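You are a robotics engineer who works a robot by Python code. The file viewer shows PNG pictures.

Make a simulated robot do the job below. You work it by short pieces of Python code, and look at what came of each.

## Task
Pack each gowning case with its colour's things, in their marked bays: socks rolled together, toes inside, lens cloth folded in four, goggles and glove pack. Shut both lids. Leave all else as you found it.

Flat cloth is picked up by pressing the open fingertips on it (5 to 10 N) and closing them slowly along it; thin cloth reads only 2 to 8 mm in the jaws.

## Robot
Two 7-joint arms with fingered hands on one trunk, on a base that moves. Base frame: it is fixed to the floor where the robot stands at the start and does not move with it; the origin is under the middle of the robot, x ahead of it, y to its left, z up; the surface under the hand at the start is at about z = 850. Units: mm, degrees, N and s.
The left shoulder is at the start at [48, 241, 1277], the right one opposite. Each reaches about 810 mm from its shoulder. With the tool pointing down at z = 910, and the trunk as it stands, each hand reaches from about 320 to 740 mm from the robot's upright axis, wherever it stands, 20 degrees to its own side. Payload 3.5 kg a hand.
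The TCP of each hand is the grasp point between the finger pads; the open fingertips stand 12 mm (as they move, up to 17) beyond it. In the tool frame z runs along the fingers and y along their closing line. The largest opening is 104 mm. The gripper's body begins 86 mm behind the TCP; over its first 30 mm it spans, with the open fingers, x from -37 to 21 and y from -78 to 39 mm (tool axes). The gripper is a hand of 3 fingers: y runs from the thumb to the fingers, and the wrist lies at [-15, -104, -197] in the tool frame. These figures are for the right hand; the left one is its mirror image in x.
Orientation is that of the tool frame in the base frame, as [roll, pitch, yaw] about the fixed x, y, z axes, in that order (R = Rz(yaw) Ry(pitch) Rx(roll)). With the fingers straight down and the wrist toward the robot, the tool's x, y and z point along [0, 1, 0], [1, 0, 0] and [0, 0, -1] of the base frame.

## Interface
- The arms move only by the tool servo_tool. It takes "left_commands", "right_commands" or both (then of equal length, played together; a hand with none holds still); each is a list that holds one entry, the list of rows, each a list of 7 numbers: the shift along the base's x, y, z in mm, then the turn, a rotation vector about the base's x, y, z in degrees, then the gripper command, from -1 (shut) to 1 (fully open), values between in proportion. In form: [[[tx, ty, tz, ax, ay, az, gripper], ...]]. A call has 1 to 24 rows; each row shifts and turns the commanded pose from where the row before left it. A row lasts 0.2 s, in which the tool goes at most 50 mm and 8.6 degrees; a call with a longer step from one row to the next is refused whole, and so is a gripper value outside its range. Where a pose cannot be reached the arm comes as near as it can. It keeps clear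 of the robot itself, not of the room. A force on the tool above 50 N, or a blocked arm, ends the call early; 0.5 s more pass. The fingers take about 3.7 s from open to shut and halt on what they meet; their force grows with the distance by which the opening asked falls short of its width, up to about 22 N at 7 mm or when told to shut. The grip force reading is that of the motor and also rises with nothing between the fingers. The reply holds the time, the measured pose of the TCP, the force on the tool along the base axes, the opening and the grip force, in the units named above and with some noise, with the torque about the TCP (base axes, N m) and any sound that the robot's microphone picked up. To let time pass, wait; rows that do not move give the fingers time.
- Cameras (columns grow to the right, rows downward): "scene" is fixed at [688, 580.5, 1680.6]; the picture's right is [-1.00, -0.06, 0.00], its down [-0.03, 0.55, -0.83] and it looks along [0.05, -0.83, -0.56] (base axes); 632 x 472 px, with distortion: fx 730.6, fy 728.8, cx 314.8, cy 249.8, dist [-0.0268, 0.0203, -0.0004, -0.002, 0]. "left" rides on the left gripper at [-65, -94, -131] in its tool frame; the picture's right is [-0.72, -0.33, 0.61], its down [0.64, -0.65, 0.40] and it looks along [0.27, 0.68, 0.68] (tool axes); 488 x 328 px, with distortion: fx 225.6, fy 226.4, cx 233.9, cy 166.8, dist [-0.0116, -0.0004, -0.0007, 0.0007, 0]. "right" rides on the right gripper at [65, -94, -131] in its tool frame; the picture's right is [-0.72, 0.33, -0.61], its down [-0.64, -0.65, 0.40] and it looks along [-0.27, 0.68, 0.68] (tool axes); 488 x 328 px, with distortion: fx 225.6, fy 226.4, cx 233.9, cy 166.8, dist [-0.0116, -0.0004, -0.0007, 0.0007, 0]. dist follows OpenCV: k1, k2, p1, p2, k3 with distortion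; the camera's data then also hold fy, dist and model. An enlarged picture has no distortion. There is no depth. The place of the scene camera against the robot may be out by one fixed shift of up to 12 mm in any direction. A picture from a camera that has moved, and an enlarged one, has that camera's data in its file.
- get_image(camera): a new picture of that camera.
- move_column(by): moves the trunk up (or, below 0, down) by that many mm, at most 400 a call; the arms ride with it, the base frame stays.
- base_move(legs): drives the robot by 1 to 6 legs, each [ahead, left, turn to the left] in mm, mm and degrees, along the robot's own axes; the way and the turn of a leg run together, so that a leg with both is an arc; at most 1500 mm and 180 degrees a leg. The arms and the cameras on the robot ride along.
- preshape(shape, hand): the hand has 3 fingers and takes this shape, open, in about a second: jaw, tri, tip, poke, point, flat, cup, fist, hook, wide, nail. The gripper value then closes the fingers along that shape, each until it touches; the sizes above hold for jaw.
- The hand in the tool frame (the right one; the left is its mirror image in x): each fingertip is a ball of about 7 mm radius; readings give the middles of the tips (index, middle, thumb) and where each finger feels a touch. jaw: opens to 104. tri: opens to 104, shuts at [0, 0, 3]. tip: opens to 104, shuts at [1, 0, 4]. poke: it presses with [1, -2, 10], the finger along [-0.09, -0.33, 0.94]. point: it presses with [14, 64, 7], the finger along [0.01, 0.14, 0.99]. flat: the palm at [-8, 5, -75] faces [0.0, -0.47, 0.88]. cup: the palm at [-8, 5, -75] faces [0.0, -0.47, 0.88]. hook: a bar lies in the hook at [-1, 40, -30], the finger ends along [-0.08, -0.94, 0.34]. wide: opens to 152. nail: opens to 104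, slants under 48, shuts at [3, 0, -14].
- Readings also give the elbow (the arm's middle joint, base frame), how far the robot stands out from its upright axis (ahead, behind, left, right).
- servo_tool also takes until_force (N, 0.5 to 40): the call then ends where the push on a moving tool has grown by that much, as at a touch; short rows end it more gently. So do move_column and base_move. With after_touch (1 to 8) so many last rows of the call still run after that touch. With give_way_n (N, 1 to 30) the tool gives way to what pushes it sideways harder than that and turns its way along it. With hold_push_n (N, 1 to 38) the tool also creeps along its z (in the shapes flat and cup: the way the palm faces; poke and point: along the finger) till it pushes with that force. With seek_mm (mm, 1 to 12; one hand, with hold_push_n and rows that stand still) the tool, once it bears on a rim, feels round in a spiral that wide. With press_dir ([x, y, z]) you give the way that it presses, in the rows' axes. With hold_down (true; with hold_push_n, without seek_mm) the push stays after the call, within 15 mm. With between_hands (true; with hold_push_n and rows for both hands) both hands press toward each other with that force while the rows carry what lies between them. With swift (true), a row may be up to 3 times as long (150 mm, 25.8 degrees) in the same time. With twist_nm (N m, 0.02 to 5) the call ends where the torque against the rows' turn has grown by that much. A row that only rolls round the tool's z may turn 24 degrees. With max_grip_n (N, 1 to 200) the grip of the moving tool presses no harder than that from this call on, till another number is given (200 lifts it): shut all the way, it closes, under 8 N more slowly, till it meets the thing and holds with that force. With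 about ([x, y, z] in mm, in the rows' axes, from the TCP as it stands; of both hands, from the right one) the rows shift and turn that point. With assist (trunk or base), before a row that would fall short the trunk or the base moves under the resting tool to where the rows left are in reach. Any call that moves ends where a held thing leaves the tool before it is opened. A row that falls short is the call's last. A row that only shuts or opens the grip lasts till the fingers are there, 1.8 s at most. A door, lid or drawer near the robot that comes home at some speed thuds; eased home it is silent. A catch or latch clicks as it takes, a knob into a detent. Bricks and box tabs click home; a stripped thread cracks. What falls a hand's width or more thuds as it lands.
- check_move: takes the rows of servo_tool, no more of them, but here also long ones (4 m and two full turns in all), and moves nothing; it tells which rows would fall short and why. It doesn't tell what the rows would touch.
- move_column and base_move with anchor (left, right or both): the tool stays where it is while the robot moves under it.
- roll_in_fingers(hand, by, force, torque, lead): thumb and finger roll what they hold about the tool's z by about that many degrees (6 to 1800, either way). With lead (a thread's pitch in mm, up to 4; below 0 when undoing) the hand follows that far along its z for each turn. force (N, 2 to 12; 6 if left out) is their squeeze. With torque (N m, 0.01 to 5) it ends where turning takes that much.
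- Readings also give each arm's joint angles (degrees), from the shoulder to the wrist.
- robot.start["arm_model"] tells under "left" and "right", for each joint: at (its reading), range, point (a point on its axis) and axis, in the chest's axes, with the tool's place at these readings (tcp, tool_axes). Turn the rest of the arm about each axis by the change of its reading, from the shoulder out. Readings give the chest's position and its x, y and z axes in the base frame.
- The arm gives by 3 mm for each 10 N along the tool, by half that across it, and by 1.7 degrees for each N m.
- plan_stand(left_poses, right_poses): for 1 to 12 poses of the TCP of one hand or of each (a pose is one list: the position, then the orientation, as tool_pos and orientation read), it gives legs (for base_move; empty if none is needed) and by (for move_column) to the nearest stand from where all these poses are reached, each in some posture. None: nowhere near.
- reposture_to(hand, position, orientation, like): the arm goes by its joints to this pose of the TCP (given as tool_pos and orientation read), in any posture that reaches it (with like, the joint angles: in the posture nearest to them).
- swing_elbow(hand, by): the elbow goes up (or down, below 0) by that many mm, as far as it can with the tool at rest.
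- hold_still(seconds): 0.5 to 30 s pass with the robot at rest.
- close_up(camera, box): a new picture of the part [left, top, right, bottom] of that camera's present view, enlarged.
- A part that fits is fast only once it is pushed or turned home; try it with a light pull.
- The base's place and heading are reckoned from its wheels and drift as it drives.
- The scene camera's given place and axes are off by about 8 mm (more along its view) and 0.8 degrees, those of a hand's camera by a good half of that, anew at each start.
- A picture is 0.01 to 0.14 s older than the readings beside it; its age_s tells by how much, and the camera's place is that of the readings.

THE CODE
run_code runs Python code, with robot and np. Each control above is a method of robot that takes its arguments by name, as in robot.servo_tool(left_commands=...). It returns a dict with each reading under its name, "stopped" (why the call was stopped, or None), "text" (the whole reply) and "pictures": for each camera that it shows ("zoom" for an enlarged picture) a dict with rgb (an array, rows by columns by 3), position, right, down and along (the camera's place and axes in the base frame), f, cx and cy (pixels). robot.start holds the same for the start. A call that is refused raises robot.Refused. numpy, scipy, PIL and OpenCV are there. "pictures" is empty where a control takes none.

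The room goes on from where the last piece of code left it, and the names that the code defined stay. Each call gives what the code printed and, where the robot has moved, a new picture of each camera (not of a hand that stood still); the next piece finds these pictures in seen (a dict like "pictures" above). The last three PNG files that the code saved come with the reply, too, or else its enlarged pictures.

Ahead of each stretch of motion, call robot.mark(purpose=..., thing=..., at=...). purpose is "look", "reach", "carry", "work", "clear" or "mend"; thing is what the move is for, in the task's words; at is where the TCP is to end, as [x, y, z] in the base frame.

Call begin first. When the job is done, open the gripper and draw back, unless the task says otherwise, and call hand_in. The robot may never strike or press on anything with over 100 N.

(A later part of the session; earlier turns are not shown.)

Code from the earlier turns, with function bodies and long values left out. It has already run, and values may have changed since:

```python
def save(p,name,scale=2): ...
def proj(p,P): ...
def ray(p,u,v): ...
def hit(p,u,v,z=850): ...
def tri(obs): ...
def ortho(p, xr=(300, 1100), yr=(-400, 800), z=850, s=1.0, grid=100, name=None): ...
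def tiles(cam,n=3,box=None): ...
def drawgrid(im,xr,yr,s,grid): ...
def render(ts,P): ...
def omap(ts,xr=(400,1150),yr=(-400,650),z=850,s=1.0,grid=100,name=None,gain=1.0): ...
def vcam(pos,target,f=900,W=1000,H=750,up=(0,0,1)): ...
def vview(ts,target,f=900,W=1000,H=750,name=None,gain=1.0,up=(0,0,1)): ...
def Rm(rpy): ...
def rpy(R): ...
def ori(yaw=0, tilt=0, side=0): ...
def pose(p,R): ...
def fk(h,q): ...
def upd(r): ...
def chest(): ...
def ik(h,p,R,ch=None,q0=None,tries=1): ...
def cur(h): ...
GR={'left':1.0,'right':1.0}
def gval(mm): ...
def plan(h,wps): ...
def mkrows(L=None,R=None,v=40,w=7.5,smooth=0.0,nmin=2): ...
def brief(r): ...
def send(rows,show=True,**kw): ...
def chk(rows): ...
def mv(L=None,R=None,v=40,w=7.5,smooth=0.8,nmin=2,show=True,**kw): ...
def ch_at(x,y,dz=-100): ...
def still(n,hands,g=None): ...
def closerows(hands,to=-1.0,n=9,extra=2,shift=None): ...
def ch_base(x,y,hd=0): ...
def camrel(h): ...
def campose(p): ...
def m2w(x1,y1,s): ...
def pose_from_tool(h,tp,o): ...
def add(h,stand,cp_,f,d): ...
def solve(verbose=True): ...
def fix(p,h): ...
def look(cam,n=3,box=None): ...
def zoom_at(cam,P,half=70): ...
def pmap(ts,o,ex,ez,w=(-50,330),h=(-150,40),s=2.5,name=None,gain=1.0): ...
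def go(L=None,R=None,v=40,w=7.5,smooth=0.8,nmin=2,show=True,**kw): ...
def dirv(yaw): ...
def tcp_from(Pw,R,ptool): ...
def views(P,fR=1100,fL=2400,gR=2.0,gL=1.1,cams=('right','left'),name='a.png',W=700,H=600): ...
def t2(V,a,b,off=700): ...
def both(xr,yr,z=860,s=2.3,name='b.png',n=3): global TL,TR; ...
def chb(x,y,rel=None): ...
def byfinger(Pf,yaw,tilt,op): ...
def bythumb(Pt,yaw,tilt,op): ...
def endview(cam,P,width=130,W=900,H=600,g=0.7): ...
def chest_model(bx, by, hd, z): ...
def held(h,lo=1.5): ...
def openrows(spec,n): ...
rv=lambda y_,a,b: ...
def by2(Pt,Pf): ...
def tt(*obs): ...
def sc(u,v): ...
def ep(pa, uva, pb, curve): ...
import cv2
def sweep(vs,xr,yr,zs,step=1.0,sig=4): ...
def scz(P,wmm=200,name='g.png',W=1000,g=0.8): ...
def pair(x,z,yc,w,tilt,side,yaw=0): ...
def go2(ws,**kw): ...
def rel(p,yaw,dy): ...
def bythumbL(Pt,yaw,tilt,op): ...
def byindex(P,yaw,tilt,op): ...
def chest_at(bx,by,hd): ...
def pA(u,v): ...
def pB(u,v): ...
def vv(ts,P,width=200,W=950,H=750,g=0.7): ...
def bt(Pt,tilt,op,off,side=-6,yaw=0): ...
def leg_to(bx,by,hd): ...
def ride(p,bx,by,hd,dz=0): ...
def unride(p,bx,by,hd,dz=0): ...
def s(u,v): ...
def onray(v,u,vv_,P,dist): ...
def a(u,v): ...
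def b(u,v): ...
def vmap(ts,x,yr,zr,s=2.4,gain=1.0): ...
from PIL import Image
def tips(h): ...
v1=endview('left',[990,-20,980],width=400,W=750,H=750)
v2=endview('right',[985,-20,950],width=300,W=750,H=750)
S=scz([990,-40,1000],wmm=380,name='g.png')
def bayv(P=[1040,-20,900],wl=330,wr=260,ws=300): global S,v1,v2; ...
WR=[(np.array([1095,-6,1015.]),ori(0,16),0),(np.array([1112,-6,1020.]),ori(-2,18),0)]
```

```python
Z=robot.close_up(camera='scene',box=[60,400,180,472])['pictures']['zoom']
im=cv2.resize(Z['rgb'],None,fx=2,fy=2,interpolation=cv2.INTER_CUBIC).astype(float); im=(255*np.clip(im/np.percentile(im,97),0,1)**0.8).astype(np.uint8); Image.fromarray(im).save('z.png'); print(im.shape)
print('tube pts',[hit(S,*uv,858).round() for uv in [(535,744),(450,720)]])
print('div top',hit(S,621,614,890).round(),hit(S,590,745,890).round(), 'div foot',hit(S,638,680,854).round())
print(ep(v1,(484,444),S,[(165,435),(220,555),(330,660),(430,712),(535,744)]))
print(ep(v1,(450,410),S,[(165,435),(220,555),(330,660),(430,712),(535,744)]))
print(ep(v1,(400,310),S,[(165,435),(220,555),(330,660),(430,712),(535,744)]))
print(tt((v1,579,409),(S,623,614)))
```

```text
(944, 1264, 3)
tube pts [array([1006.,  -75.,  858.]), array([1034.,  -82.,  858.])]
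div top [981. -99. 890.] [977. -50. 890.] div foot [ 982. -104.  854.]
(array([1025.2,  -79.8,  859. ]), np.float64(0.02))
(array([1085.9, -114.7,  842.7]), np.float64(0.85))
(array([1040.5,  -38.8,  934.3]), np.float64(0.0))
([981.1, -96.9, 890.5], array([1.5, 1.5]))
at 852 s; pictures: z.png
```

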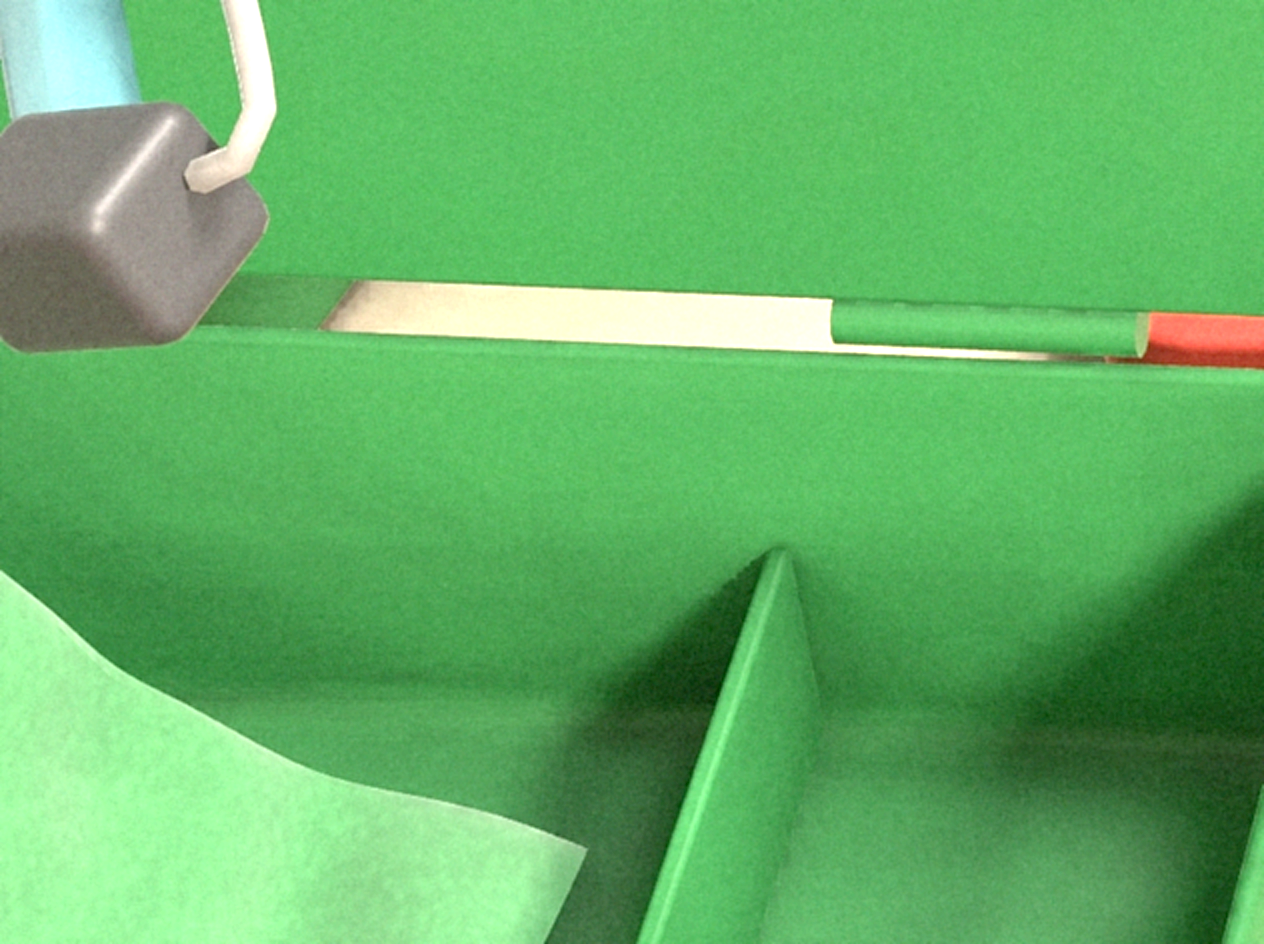

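```python
robot.mark(purpose="work", thing="green lens cloth", at=[1052,-11,922])
WR=[(np.array([1116,-8,990.]),ori(-3,18),0),(np.array([1106,-9,965.]),ori(-4,18),0),(np.array([1080,-10,946.]),ori(-5,19),0),(np.array([1052,-11,922.]),ori(-6,20),0)]
r=go(R=WR,v=9,w=3)
held('right',2)
bayv([1050,-20,890],wl=260,wr=230,ws=240)
```

```text
t=855.6 stop=None
  L p=[800.7, 254.0, 1020.1] o=[170.1, 0.2, 53.0] F=[0.8, -0.5, -1.4] open=27.1 gf=0.1 q=[112, 5, -92, 81, 83, -46, 26]
  R p=[1052.7, -11.7, 922.1] o=[159.9, 0.3, 84.0] F=[-1.5, 0.4, -0.1] open=3.1 gf=16.1 q=[81, 59, -70, 79, 32, -53, 61] | right joints allow a turn about the tool's z of: [90.0, -30.0] | robot x, y, heading: [240.4, 203.4, 19.8] | chest position: [305.9, 229.4, 1133.0]
at 856 s; pictures: scene, right, a.png, g.png
```

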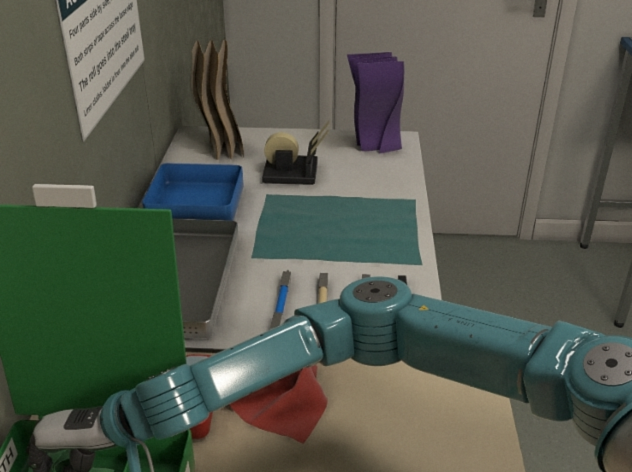

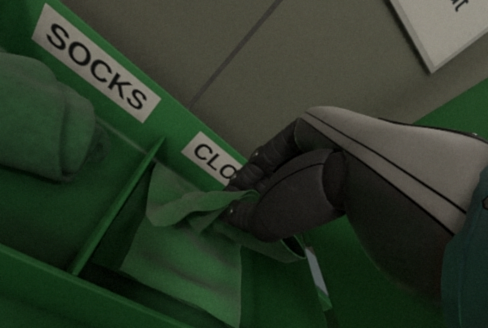

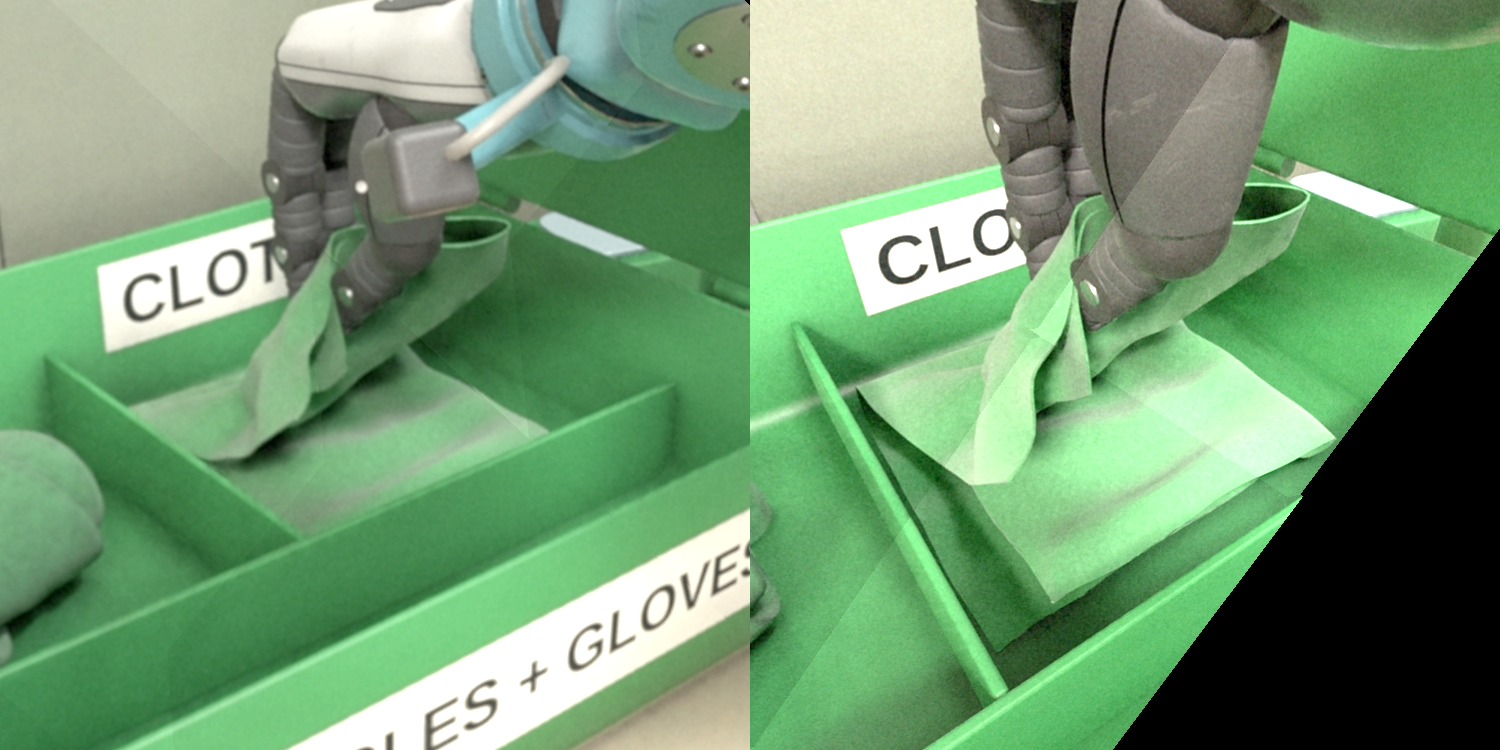

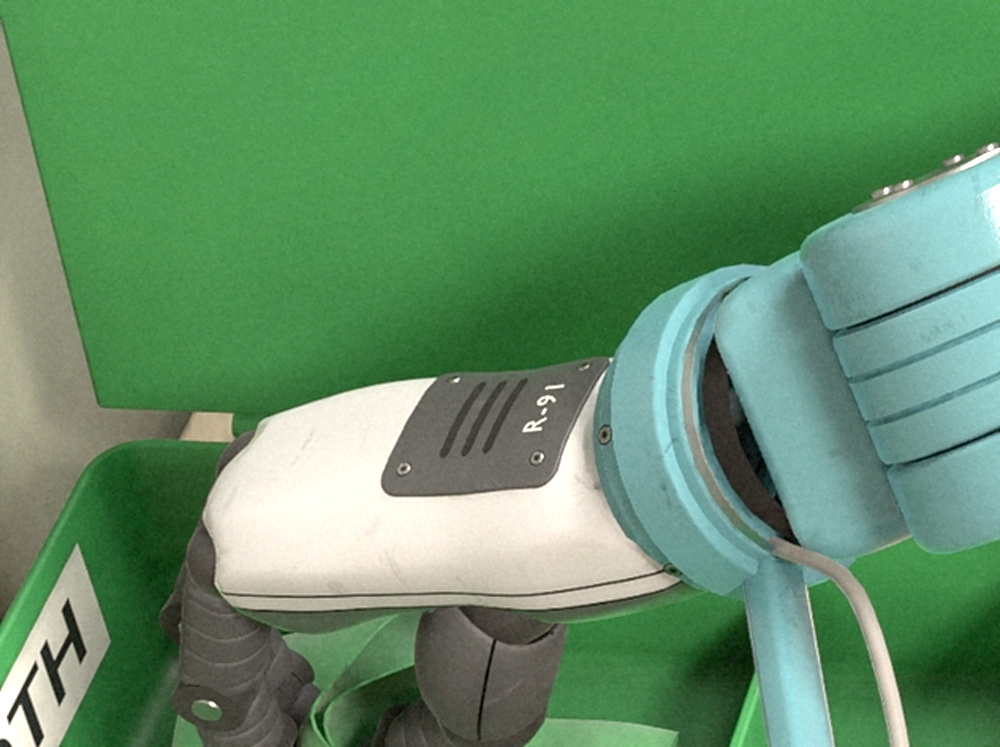

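```python
print('bottom inner',hit(v2,305,603,860).round(),'outer',hit(v2,250,650,855).round(),'tube',hit(v2,585,441,859).round())
print('fold left',hit(v2,108,388,862).round(), tt((v2,108,388),(v1,130,407)),'fold right',hit(v2,432,320,862).round())
print('top corner',tt((v2,225,484),(v1,252,455)), tt((v2,258,483),(v1,268,440)))
print('inner top corner',tt((v2,340,396),(v1,343,378)))
print('tube top',tt((v2,558,195),(v1,508,226)))
print('div T',hit(v2,255,697,890).round(),hit(v2,550,497,890).round(),hit(v2,45,325,890).round())
print(tips('right'))
Image.fromarray(omap(look('right',3),xr=(960,1150),yr=(-120,80),z=860,s=4,grid=25,gain=2.2)).save('b.png')
```

```text
bottom inner [1013.   29.  860.] outer [1012.   46.  855.] tube [1011.  -80.  859.]
fold left [1129.   44.  862.] ([1106.7, 46.5, 876.8], array([1.4, 1.4])) fold right [1095.  -81.  862.]
top corner ([1047.3, 33.3, 877.8], array([0.3, 0.3])) ([1039.4, 29.1, 884.3], array([3., 3.]))
inner top corner ([1040.4, -0.2, 898.5], array([1., 1.]))
tube top ([1019.3, -51.6, 948.7], array([1.6, 1.6]))
div T [984.  54. 890.] [986. -27. 890.] [1137.   56.  890.]
[[1062.3   -8.1  921.1]
 [1058.6  -22.9  921.6]
 [1048.8  -11.4  919. ]]
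at 856 s; pictures: b.png
```

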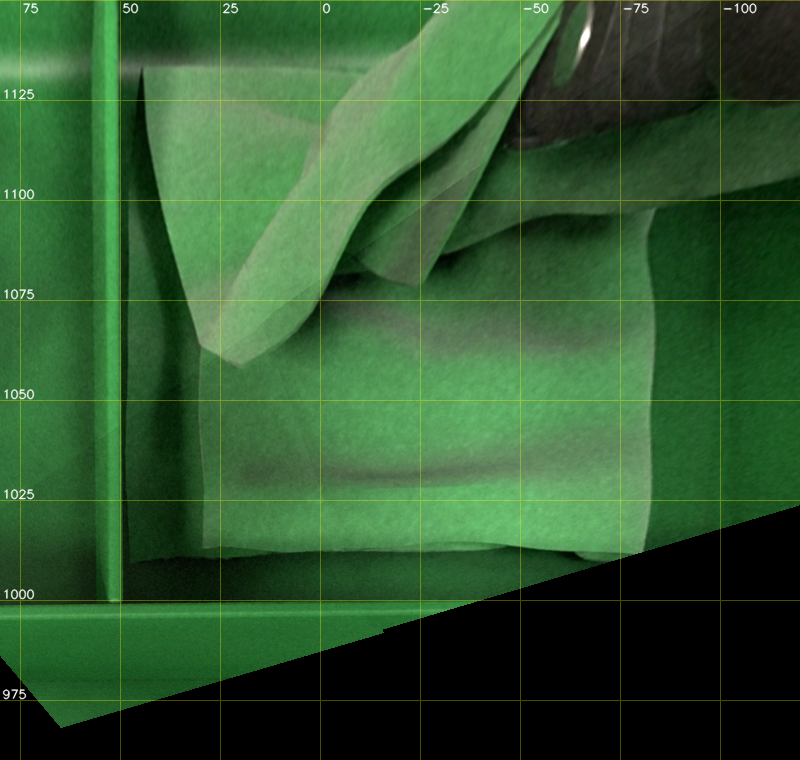

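```python
robot.mark(purpose="work", thing="green lens cloth", at=[1026,-7,899])
WR=[(np.array([1036,-8,912.]),ori(2,21),0),(np.array([1026,-7,899.]),ori(8,21),0)]
r=go(R=WR,v=5,w=2.5)
held('right',2)
bayv([1045,-20,880],wl=220,wr=210,ws=240)
Image.fromarray(omap(look('right',3),xr=(960,1150),yr=(-120,80),z=860,s=4,grid=25,gain=2.2)).save('g.png')
```

```text
t=857.7 stop=None
  L p=[800.6, 254.1, 1020.1] o=[170.1, 0.2, 53.0] F=[0.8, -0.3, -1.0] open=27.1 gf=0.1 q=[112, 5, -92, 81, 83, -46, 26]
  R p=[1025.5, -7.2, 898.9] o=[158.9, -0.3, 97.9] F=[-1.4, 0.2, -0.1] open=3.1 gf=15.9 q=[76, 66, -71, 85, 38, -38, 53] | right joints allow a turn about the tool's z of: [120.0, -10.0] | robot x, y, heading: [240.4, 203.4, 19.8] | chest position: [305.9, 229.5, 1133.0]
at 858 s; pictures: scene, right, a.png, g.png
```

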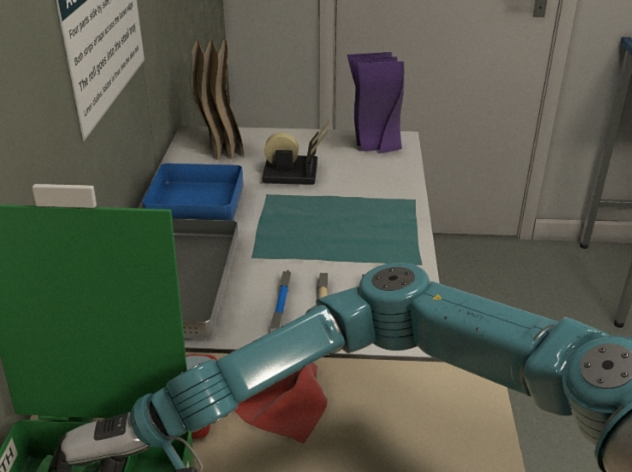

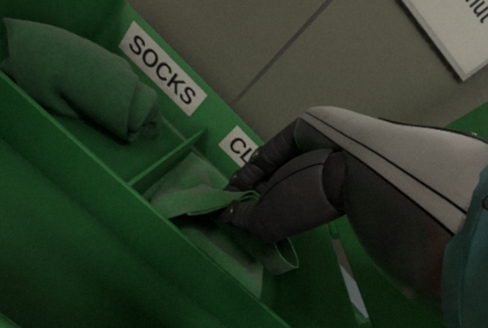

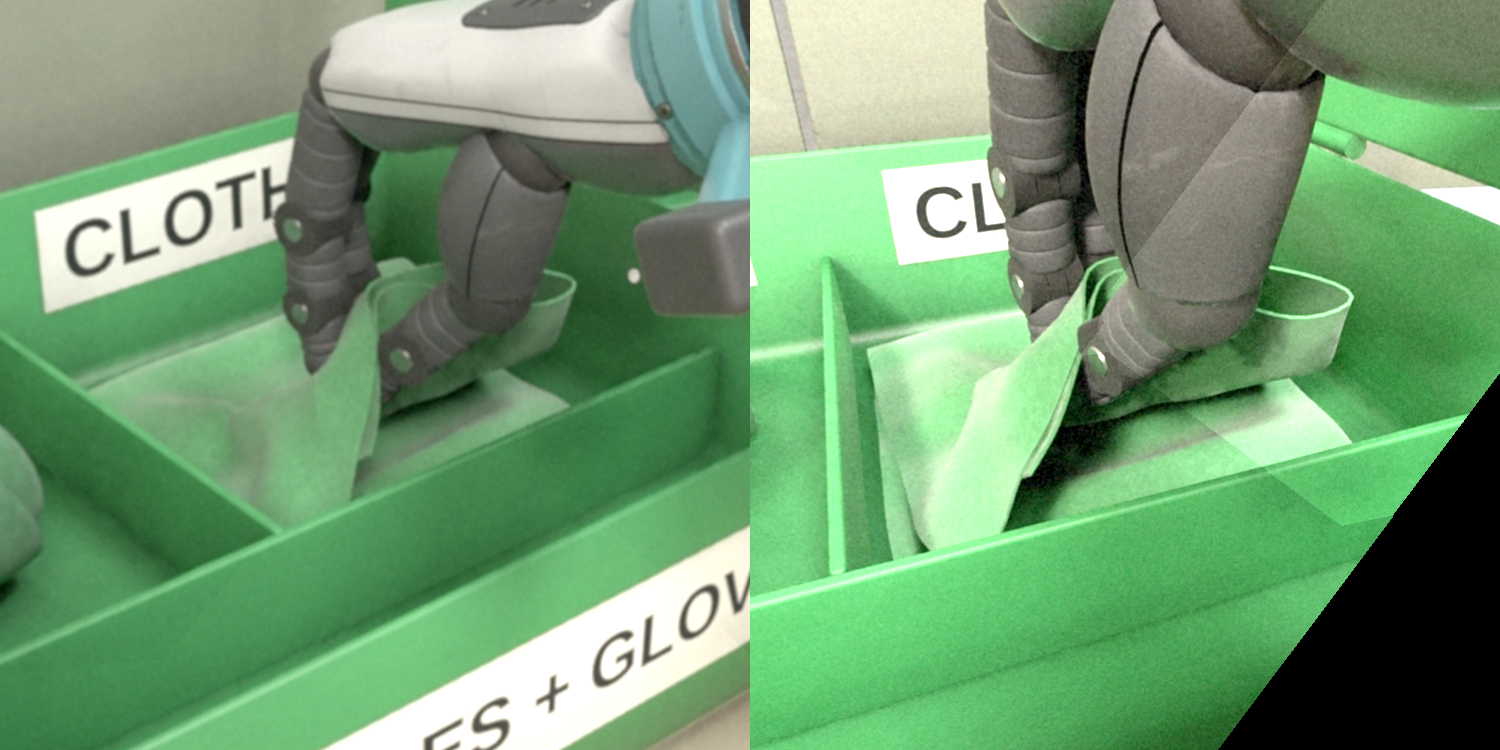

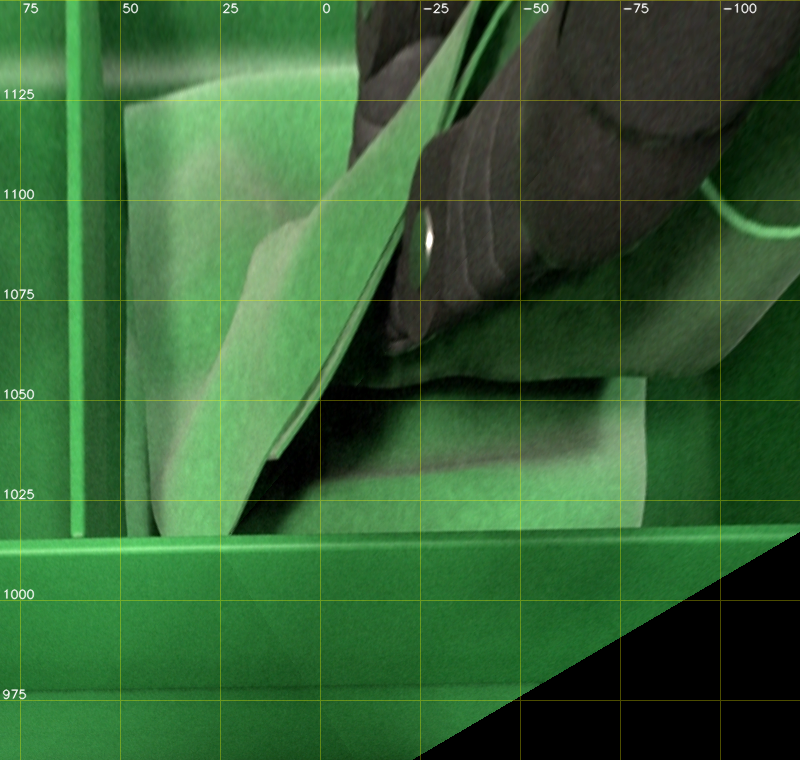

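```python
p,R=cur('right')
def ony(v,u,w,y):
    o,d=ray(v,u,w); return (o+d*(y-o[1])/d[1])
for uv,y in [((385,402),-8),((425,382),-10),((480,338),-14),((520,325),-18),((555,260),-22),((568,190),-25)]:
    X=ony(v1,*uv,y); print(uv,X.round(),R.inv().apply(X-p).round())
print('tube top',tt((v1,576,284),(v2,603,297)))
print('tube kink',tt((v1,556,345),(v2,583,366)))
print('apex',tt((v1,378,280),(v2,350,262)))
print('inner corner',tt((v1,372,455),(v2,278,477)))
print(tips('right'))
```

```text
(385, 402) [1025.   -8.  883.] [-1. -6. 14.]
(425, 382) [1010.  -10.  895.] [ -1. -16.  -2.]
(480, 338) [993. -14. 914.] [ -2. -25. -26.]
(520, 325) [982. -18. 921.] [ -5. -33. -37.]
(555, 260) [975. -22. 941.] [ -7. -34. -58.]
(568, 190) [974. -25. 959.] [-10. -28. -76.]
tube top ([1001.8, -57.6, 915.8], array([1.4, 1.4]))
tube kink ([1031.6, -79.7, 877.4], array([1., 1.]))
apex ([1028.3, -7.9, 921.2], array([0.9, 0.9]))
inner corner ([999.7, 17.4, 888.1], array([0.9, 0.9]))
[[1034.    -1.4  898.1]
 [1033.9  -16.6  898.4]
 [1021.7   -7.8  895.7]]
at 858 s; pictures: none, as the robot has not moved
```

```python
print('fold left',tt((v1,88,391),(v2,117,348)))
print('fold mid',ep(v1,(200,345),v2,[(117,348),(170,328),(220,316),(275,310)]))
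print('fold mid',ep(v1,(280,314),v2,[(117,348),(170,328),(220,316),(275,310),(330,305)]))
for z in (865,875,885): print(z,hit(v1,400,258,z).round(),hit(v1,415,264,z).round())
Z=scz([1080,-70,880],wmm=150,name='z.png')
print(hit(v1,568,405,860).round(),hit(v1,505,370,860).round(),hit(v2,602,441,860).round(),hit(v2,540,380,860).round())
```

```text
fold left ([1094.9, 47.6, 875.6], array([0.5, 0.5]))
fold mid (array([1079.9,   17.8,  887.9]), np.float64(0.01))
fold mid (array([1095. ,  -21.8,  879.3]), np.float64(0.89))
865 [1132. -100.  865.] [1124. -101.  865.]
875 [1114.  -86.  875.] [1107.  -87.  875.]
885 [1097.  -72.  885.] [1090.  -72.  885.]
[1022.  -78.  860.] [1052.  -78.  860.] [1019.  -81.  860.] [1054.  -81.  860.]
at 858 s; pictures: z.png
```

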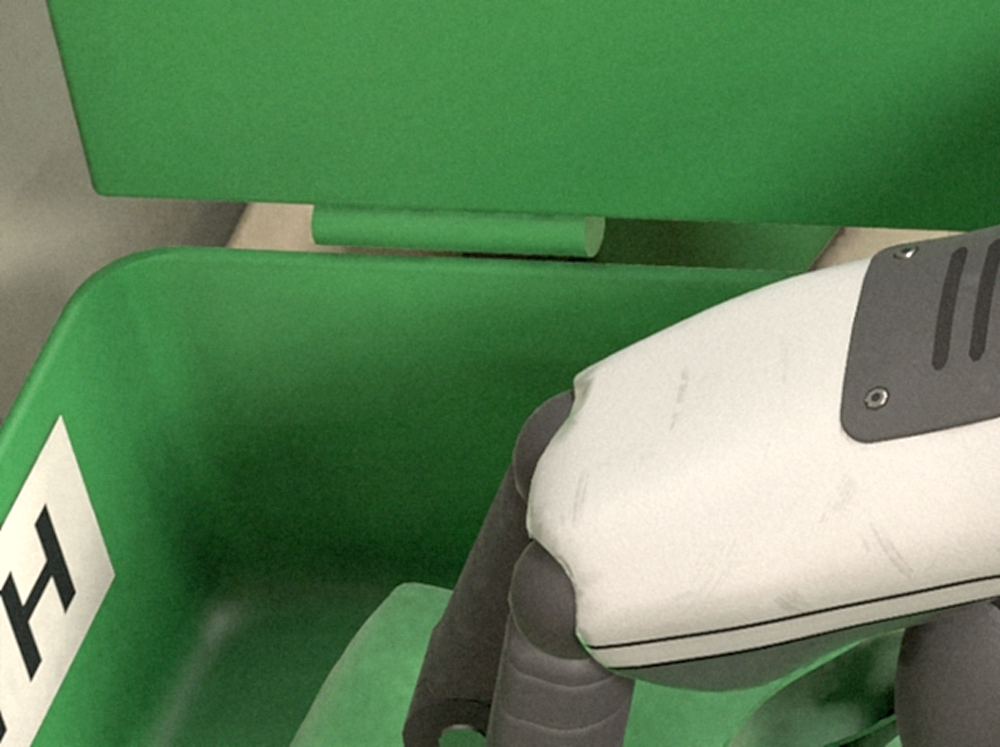

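```python
robot.mark(purpose="mend", thing="green lens cloth", at=[1133,-8,962])
WR=[(np.array([1045,-8,930.]),ori(5,22),0),(np.array([1085,-8,972.]),ori(3,25),0),(np.array([1120,-8,986.]),ori(3,28),0),(np.array([1133,-8,978.]),ori(3,30),0),(np.array([1133,-8,962.]),ori(3,30),0)]
r=go(R=WR,v=10,w=3)
held('right',2)
bayv([1075,-20,905],wl=260,wr=230,ws=240)
```

```text
t=861.7 stop=None
  L p=[800.6, 254.0, 1020.1] o=[170.1, 0.2, 53.0] F=[1.0, -0.2, -1.2] open=27.1 gf=0.2 q=[113, 5, -92, 81, 83, -46, 26]
  R p=[1133.3, -7.9, 962.0] o=[149.9, 0.1, 93.2] F=[-1.9, 1.3, -0.1] open=3.1 gf=15.5 q=[86, 49, -70, 54, 39, -30, 41] | right joints allow a turn about the tool's z of: [70.0, -10.0] | robot x, y, heading: [240.4, 203.4, 19.8] | chest position: [306.1, 229.6, 1132.3]
at 862 s; pictures: scene, right, a.png, g.png
```

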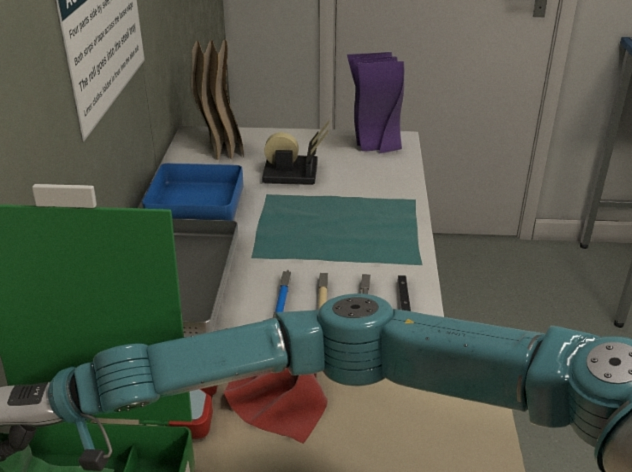

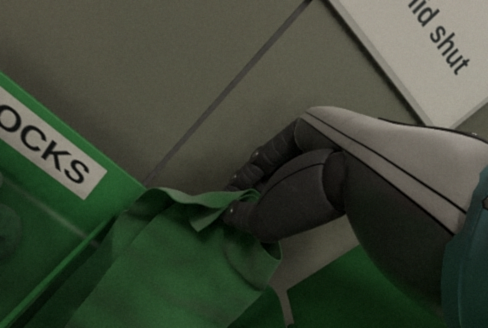

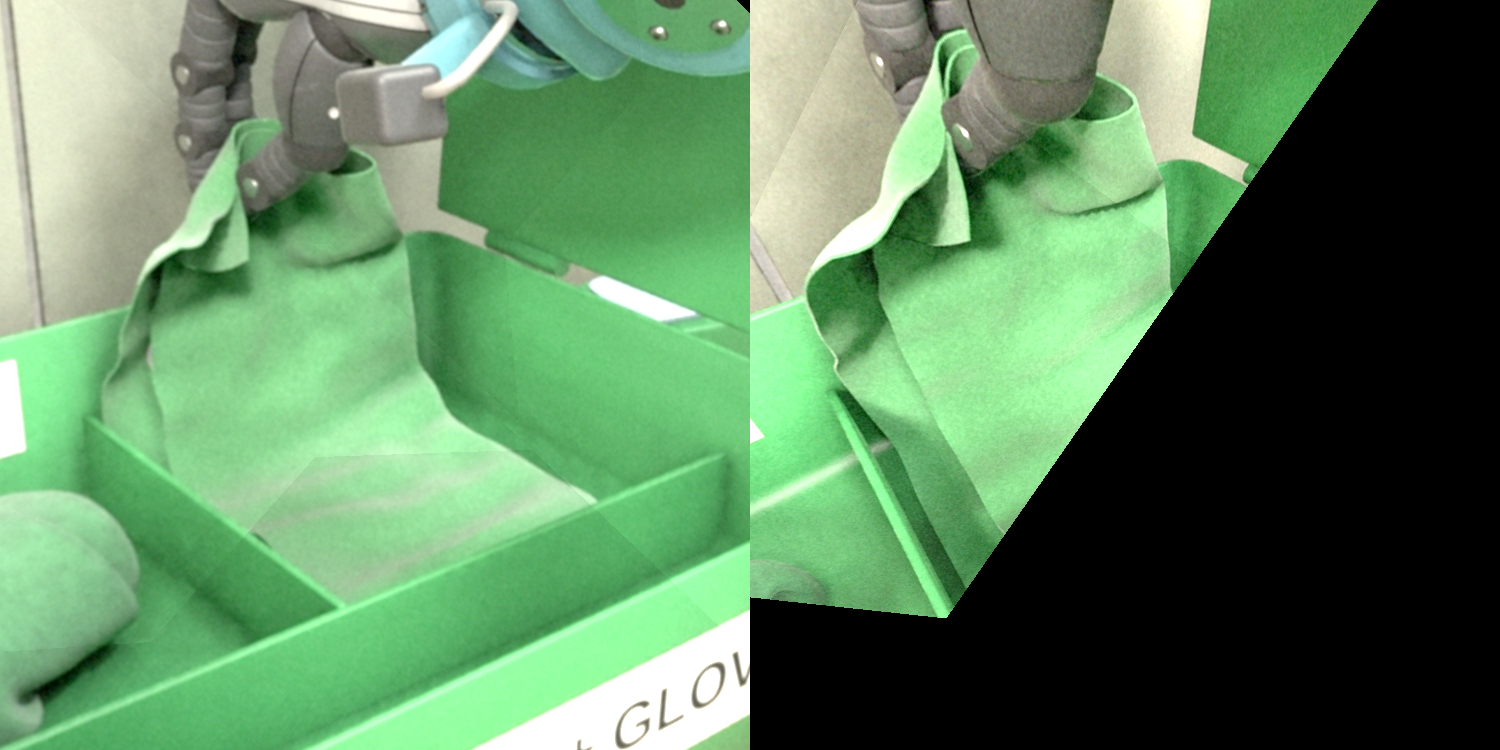

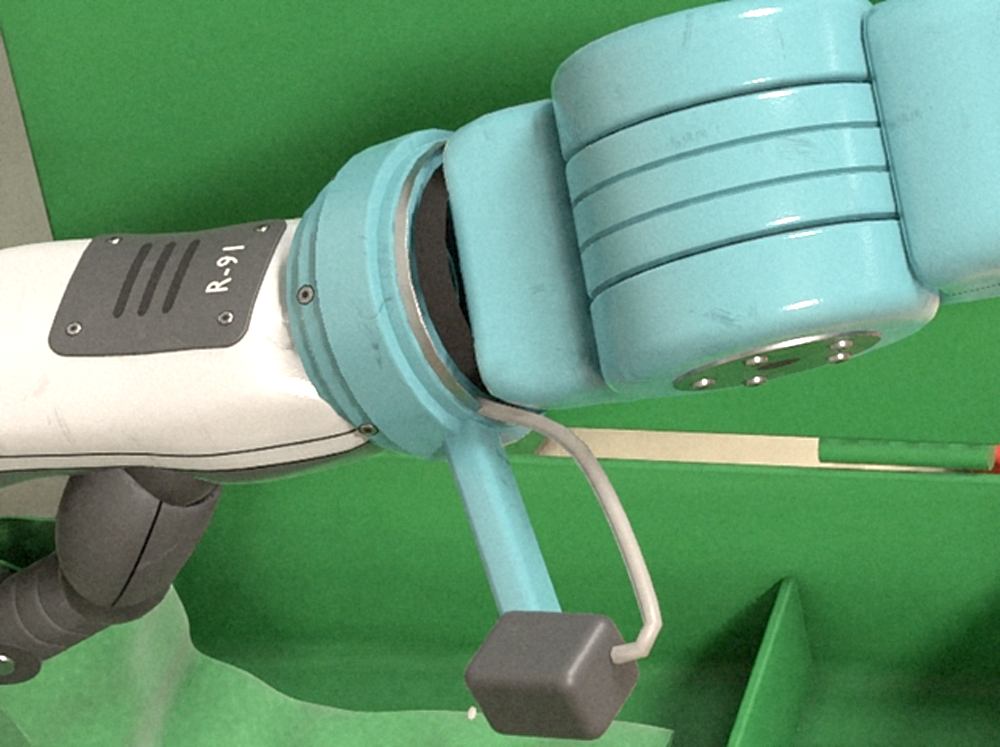

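```python
robot.mark(purpose="work", thing="green lens cloth", at=[1056,-9,908])
WR=[(np.array([1120,-8,948.]),ori(3,30),0),(np.array([1096,-8,938.]),ori(4,29),0),(np.array([1072,-9,923.]),ori(5,28),0),(np.array([1056,-9,908.]),ori(5,27),0)]
r=go(R=WR,v=7,w=3)
held('right',2)
bayv([1060,-20,885],wl=230,wr=210,ws=200)
```

```text
t=865.1 stop=None
  L p=[800.6, 254.1, 1020.1] o=[170.1, 0.2, 53.0] F=[1.2, -0.5, -1.1] open=27.1 gf=0.0 q=[113, 5, -92, 81, 83, -46, 26]
  R p=[1055.3, -8.4, 908.3] o=[153.3, 0.2, 94.9] F=[-1.0, 0.4, -0.1] open=3.0 gf=15.9 q=[73, 62, -66, 80, 28, -37, 58] | right joints allow a turn about the tool's z of: [110.0, -20.0] | robot x, y, heading: [240.4, 203.4, 19.8] | chest position: [306.1, 229.6, 1132.3]
at 865 s; pictures: scene, right, a.png, g.png
```

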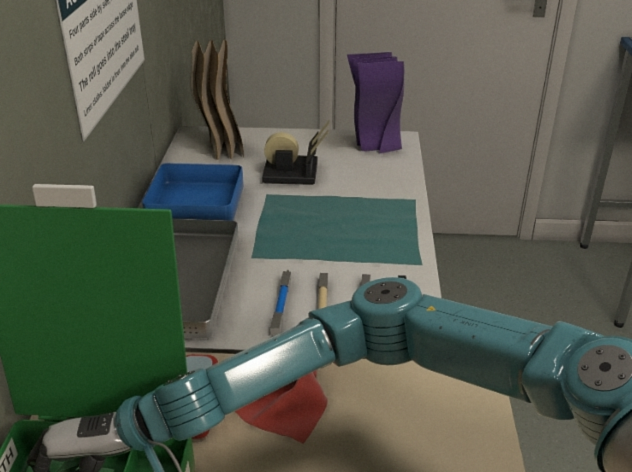

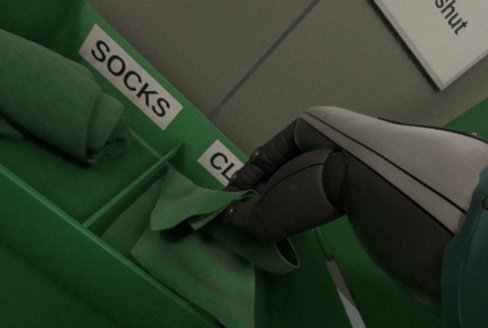

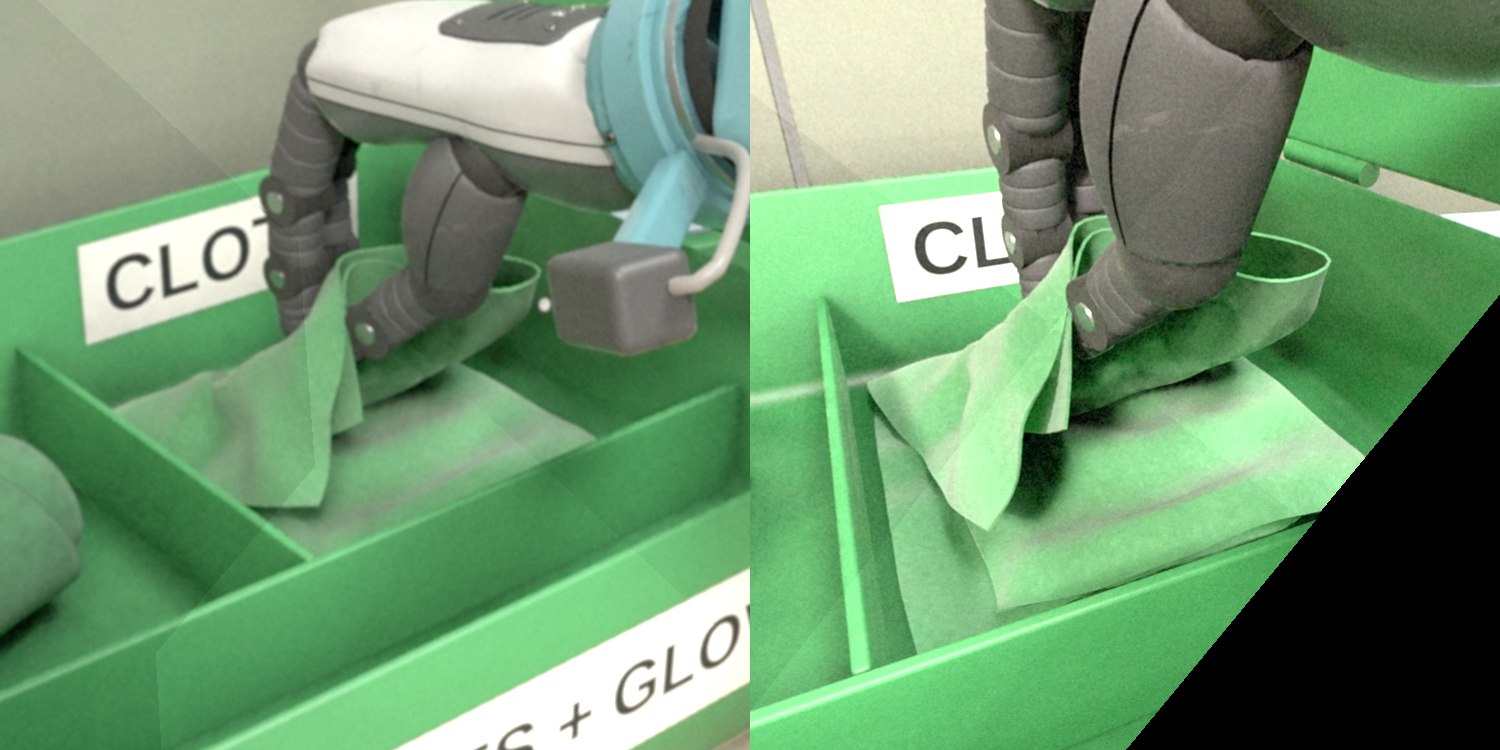

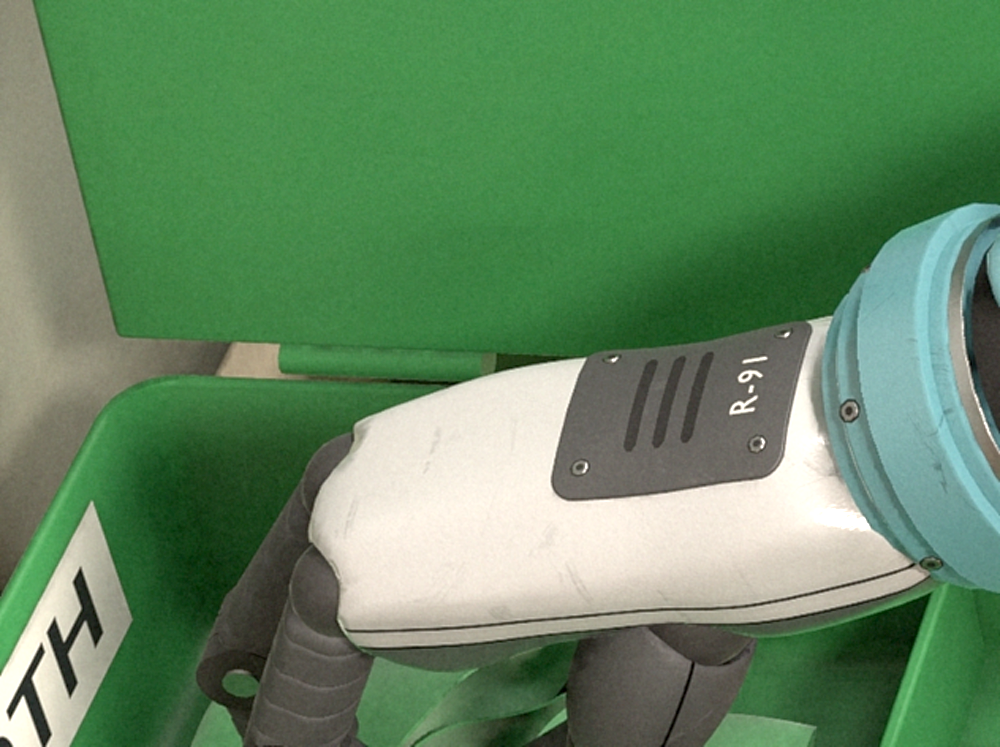

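```python
print('fold left',tt((v1,112,408),(v2,117,383)))
print('top corner',tt((v1,321,505),(v2,238,529)))
print('inner corner',tt((v1,361,422),(v2,317,430)))
print('tube top',tt((v1,540,270),(v2,580,262)))
print('tube kink',tt((v1,522,320),(v2,563,318)))
print('bottom inner',hit(v2,247,610,859).round(),'edge',hit(v2,560,513,859).round(),hit(v2,614,455,859).round())
print('divider',hit(v2,111,672,890).round())
for z in (865,875): print(hit(S,220,703,z).round(),hit(S,810,725,858).round())
```

```text
fold left ([1104.3, 47.2, 875.0], array([1.3, 1.3]))
top corner ([1023.4, 27.8, 874.6], array([1.2, 1.2]))
inner corner ([1033.7, 5.5, 889.0], array([0.8, 0.8]))
tube top ([1012.6, -43.9, 930.8], array([1.2, 1.2]))
tube kink ([1075.5, -94.8, 879.4], array([2.5, 2.5]))
bottom inner [1016.   30.  859.] edge [1015.  -54.  859.] [1030.  -84.  859.]
divider [985.  55. 890.]
[1124.  -72.  865.] [1009.  -79.  858.]
[1119.  -64.  875.] [1009.  -79.  858.]
at 865 s; pictures: none, as the robot has not moved
```

```python
robot.mark(purpose="work", thing="green lens cloth", at=[1041,-10,887])
WR=[(np.array([1046,-9,899.]),ori(5,27),0),(np.array([1041,-10,887.]),ori(4,27),0)]
r=go(R=WR,v=4,w=2,until_force=5)
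held('right',2)
bayv([1050,-20,880],wl=210,wr=200,ws=200)
```

```text
t=867.2 stop=None
  L p=[800.6, 254.2, 1020.1] o=[170.1, 0.2, 53.0] F=[1.0, -0.2, -1.3] open=27.1 gf=0.2 q=[113, 5, -92, 81, 83, -46, 26]
  R p=[1041.2, -10.0, 887.0] o=[152.8, -0.3, 93.8] F=[-1.6, 1.1, -0.8] open=3.0 gf=16.3 q=[69, 64, -67, 84, 21, -37, 67] | right joints allow a turn about the tool's z of: [120.0, -20.0] | robot x, y, heading: [240.4, 203.4, 19.8] | chest position: [306.3, 229.7, 1131.9]
at 867 s; pictures: scene, right, a.png, g.png
```

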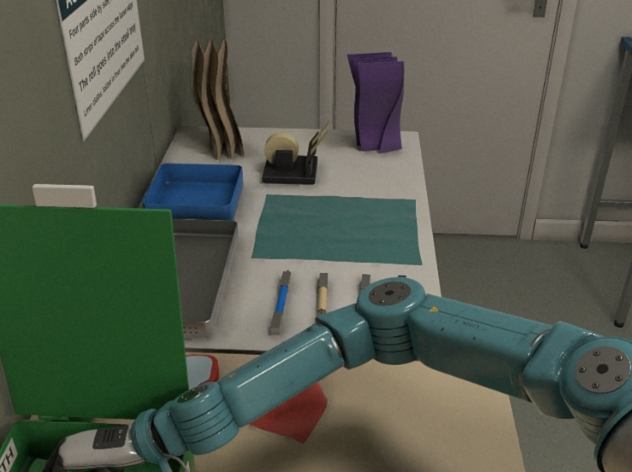

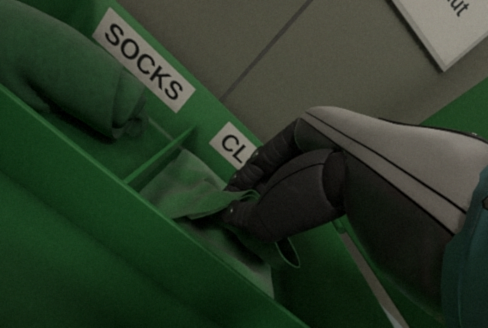

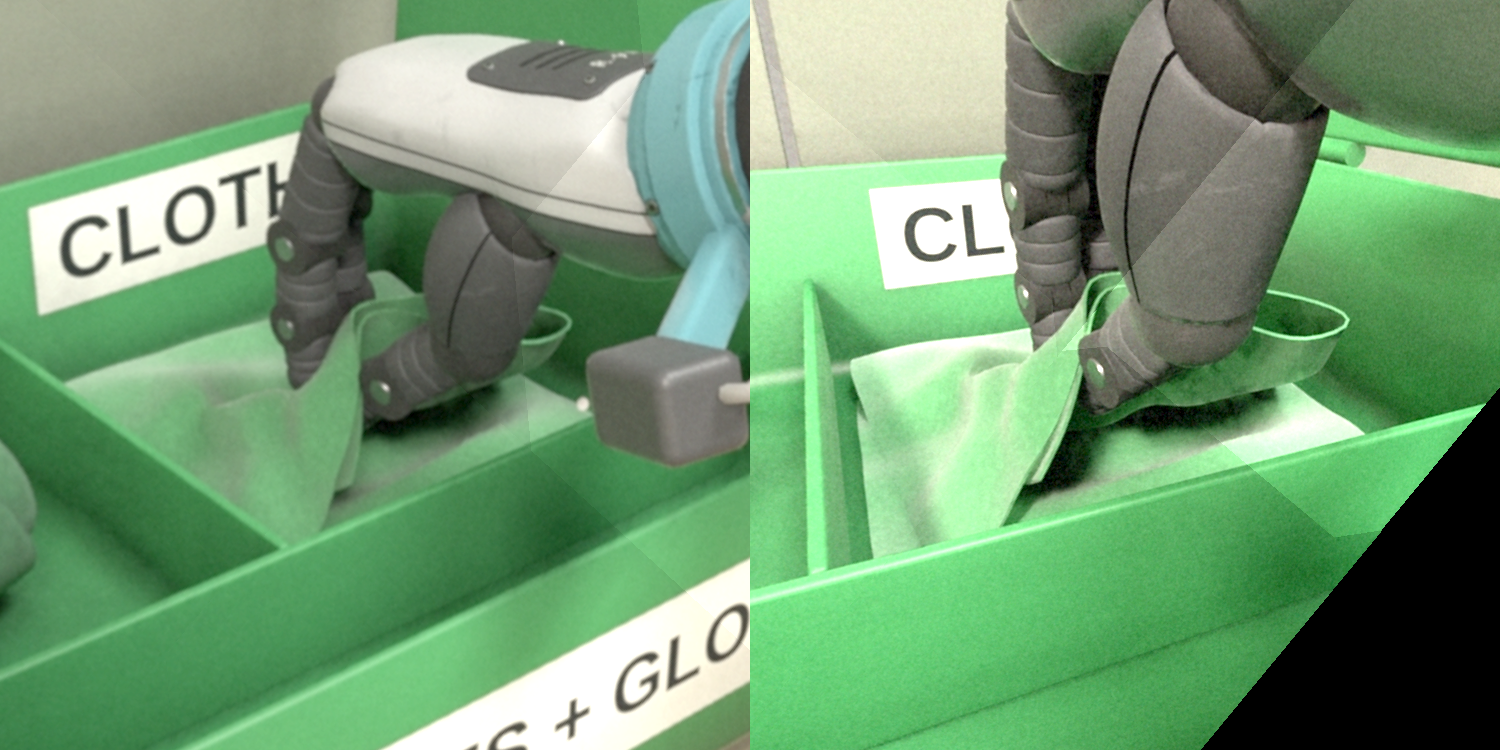

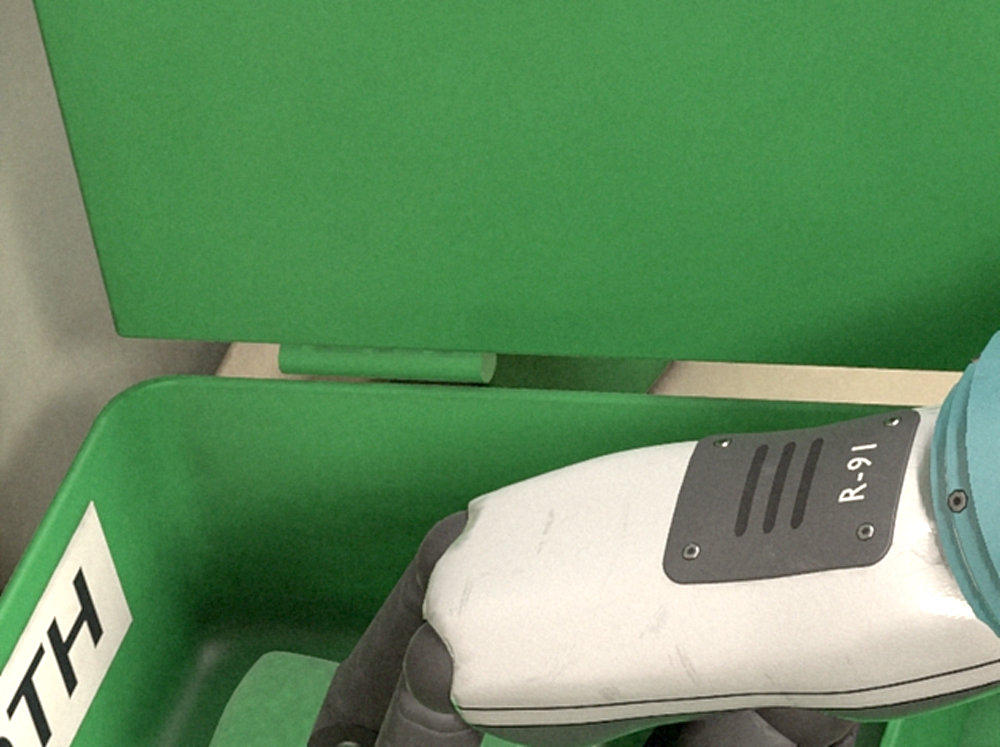

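```python
print([hit(S,265,653,z).round() for z in (865,875)], hit(S,215,730,872).round())
print(tips('right'))
robot.mark(purpose="clear", thing="green lens cloth", at=[1030,-10,896])
GR['right']=gval(2)
WR=[bythumb(np.array([1026,-10,882.]),4,24,11),bythumb(np.array([1011,-10,886.]),4,15,25)]
r=go(R=WR,v=4,w=2.5,until_force=5)
print(tips('right'))
bayv([1050,-20,880],wl=210,wr=200,ws=200)
```

```text
[array([1120.,  -85.,  865.]), array([1115.,  -76.,  875.])] [1119.  -60.  872.]
[[1050.1   -4.8  887.2]
 [1048.9  -20.   887.3]
 [1037.8  -10.3  883.4]]
t=869.0 stop=None
  L p=[800.6, 254.1, 1020.0] o=[170.1, 0.2, 53.0] F=[1.1, -0.5, -1.1] open=27.1 gf=0.1 q=[113, 5, -92, 81, 83, -46, 26]
  R p=[1029.2, -8.6, 893.2] o=[165.1, 0.0, 94.3] F=[-1.4, 0.9, -0.4] open=24.8 gf=0.2 q=[78, 62, -70, 80, 44, -46, 47] | right joints allow a turn about the tool's z of: [100.0, -20.0] | robot x, y, heading: [240.4, 203.4, 19.8] | chest position: [306.3, 229.7, 1131.9]
[[1049.1   -1.3  893.8]
 [1050.   -18.8  894.5]
 [1010.8   -9.4  884.9]]
at 869 s; pictures: scene, right, a.png, g.png
```

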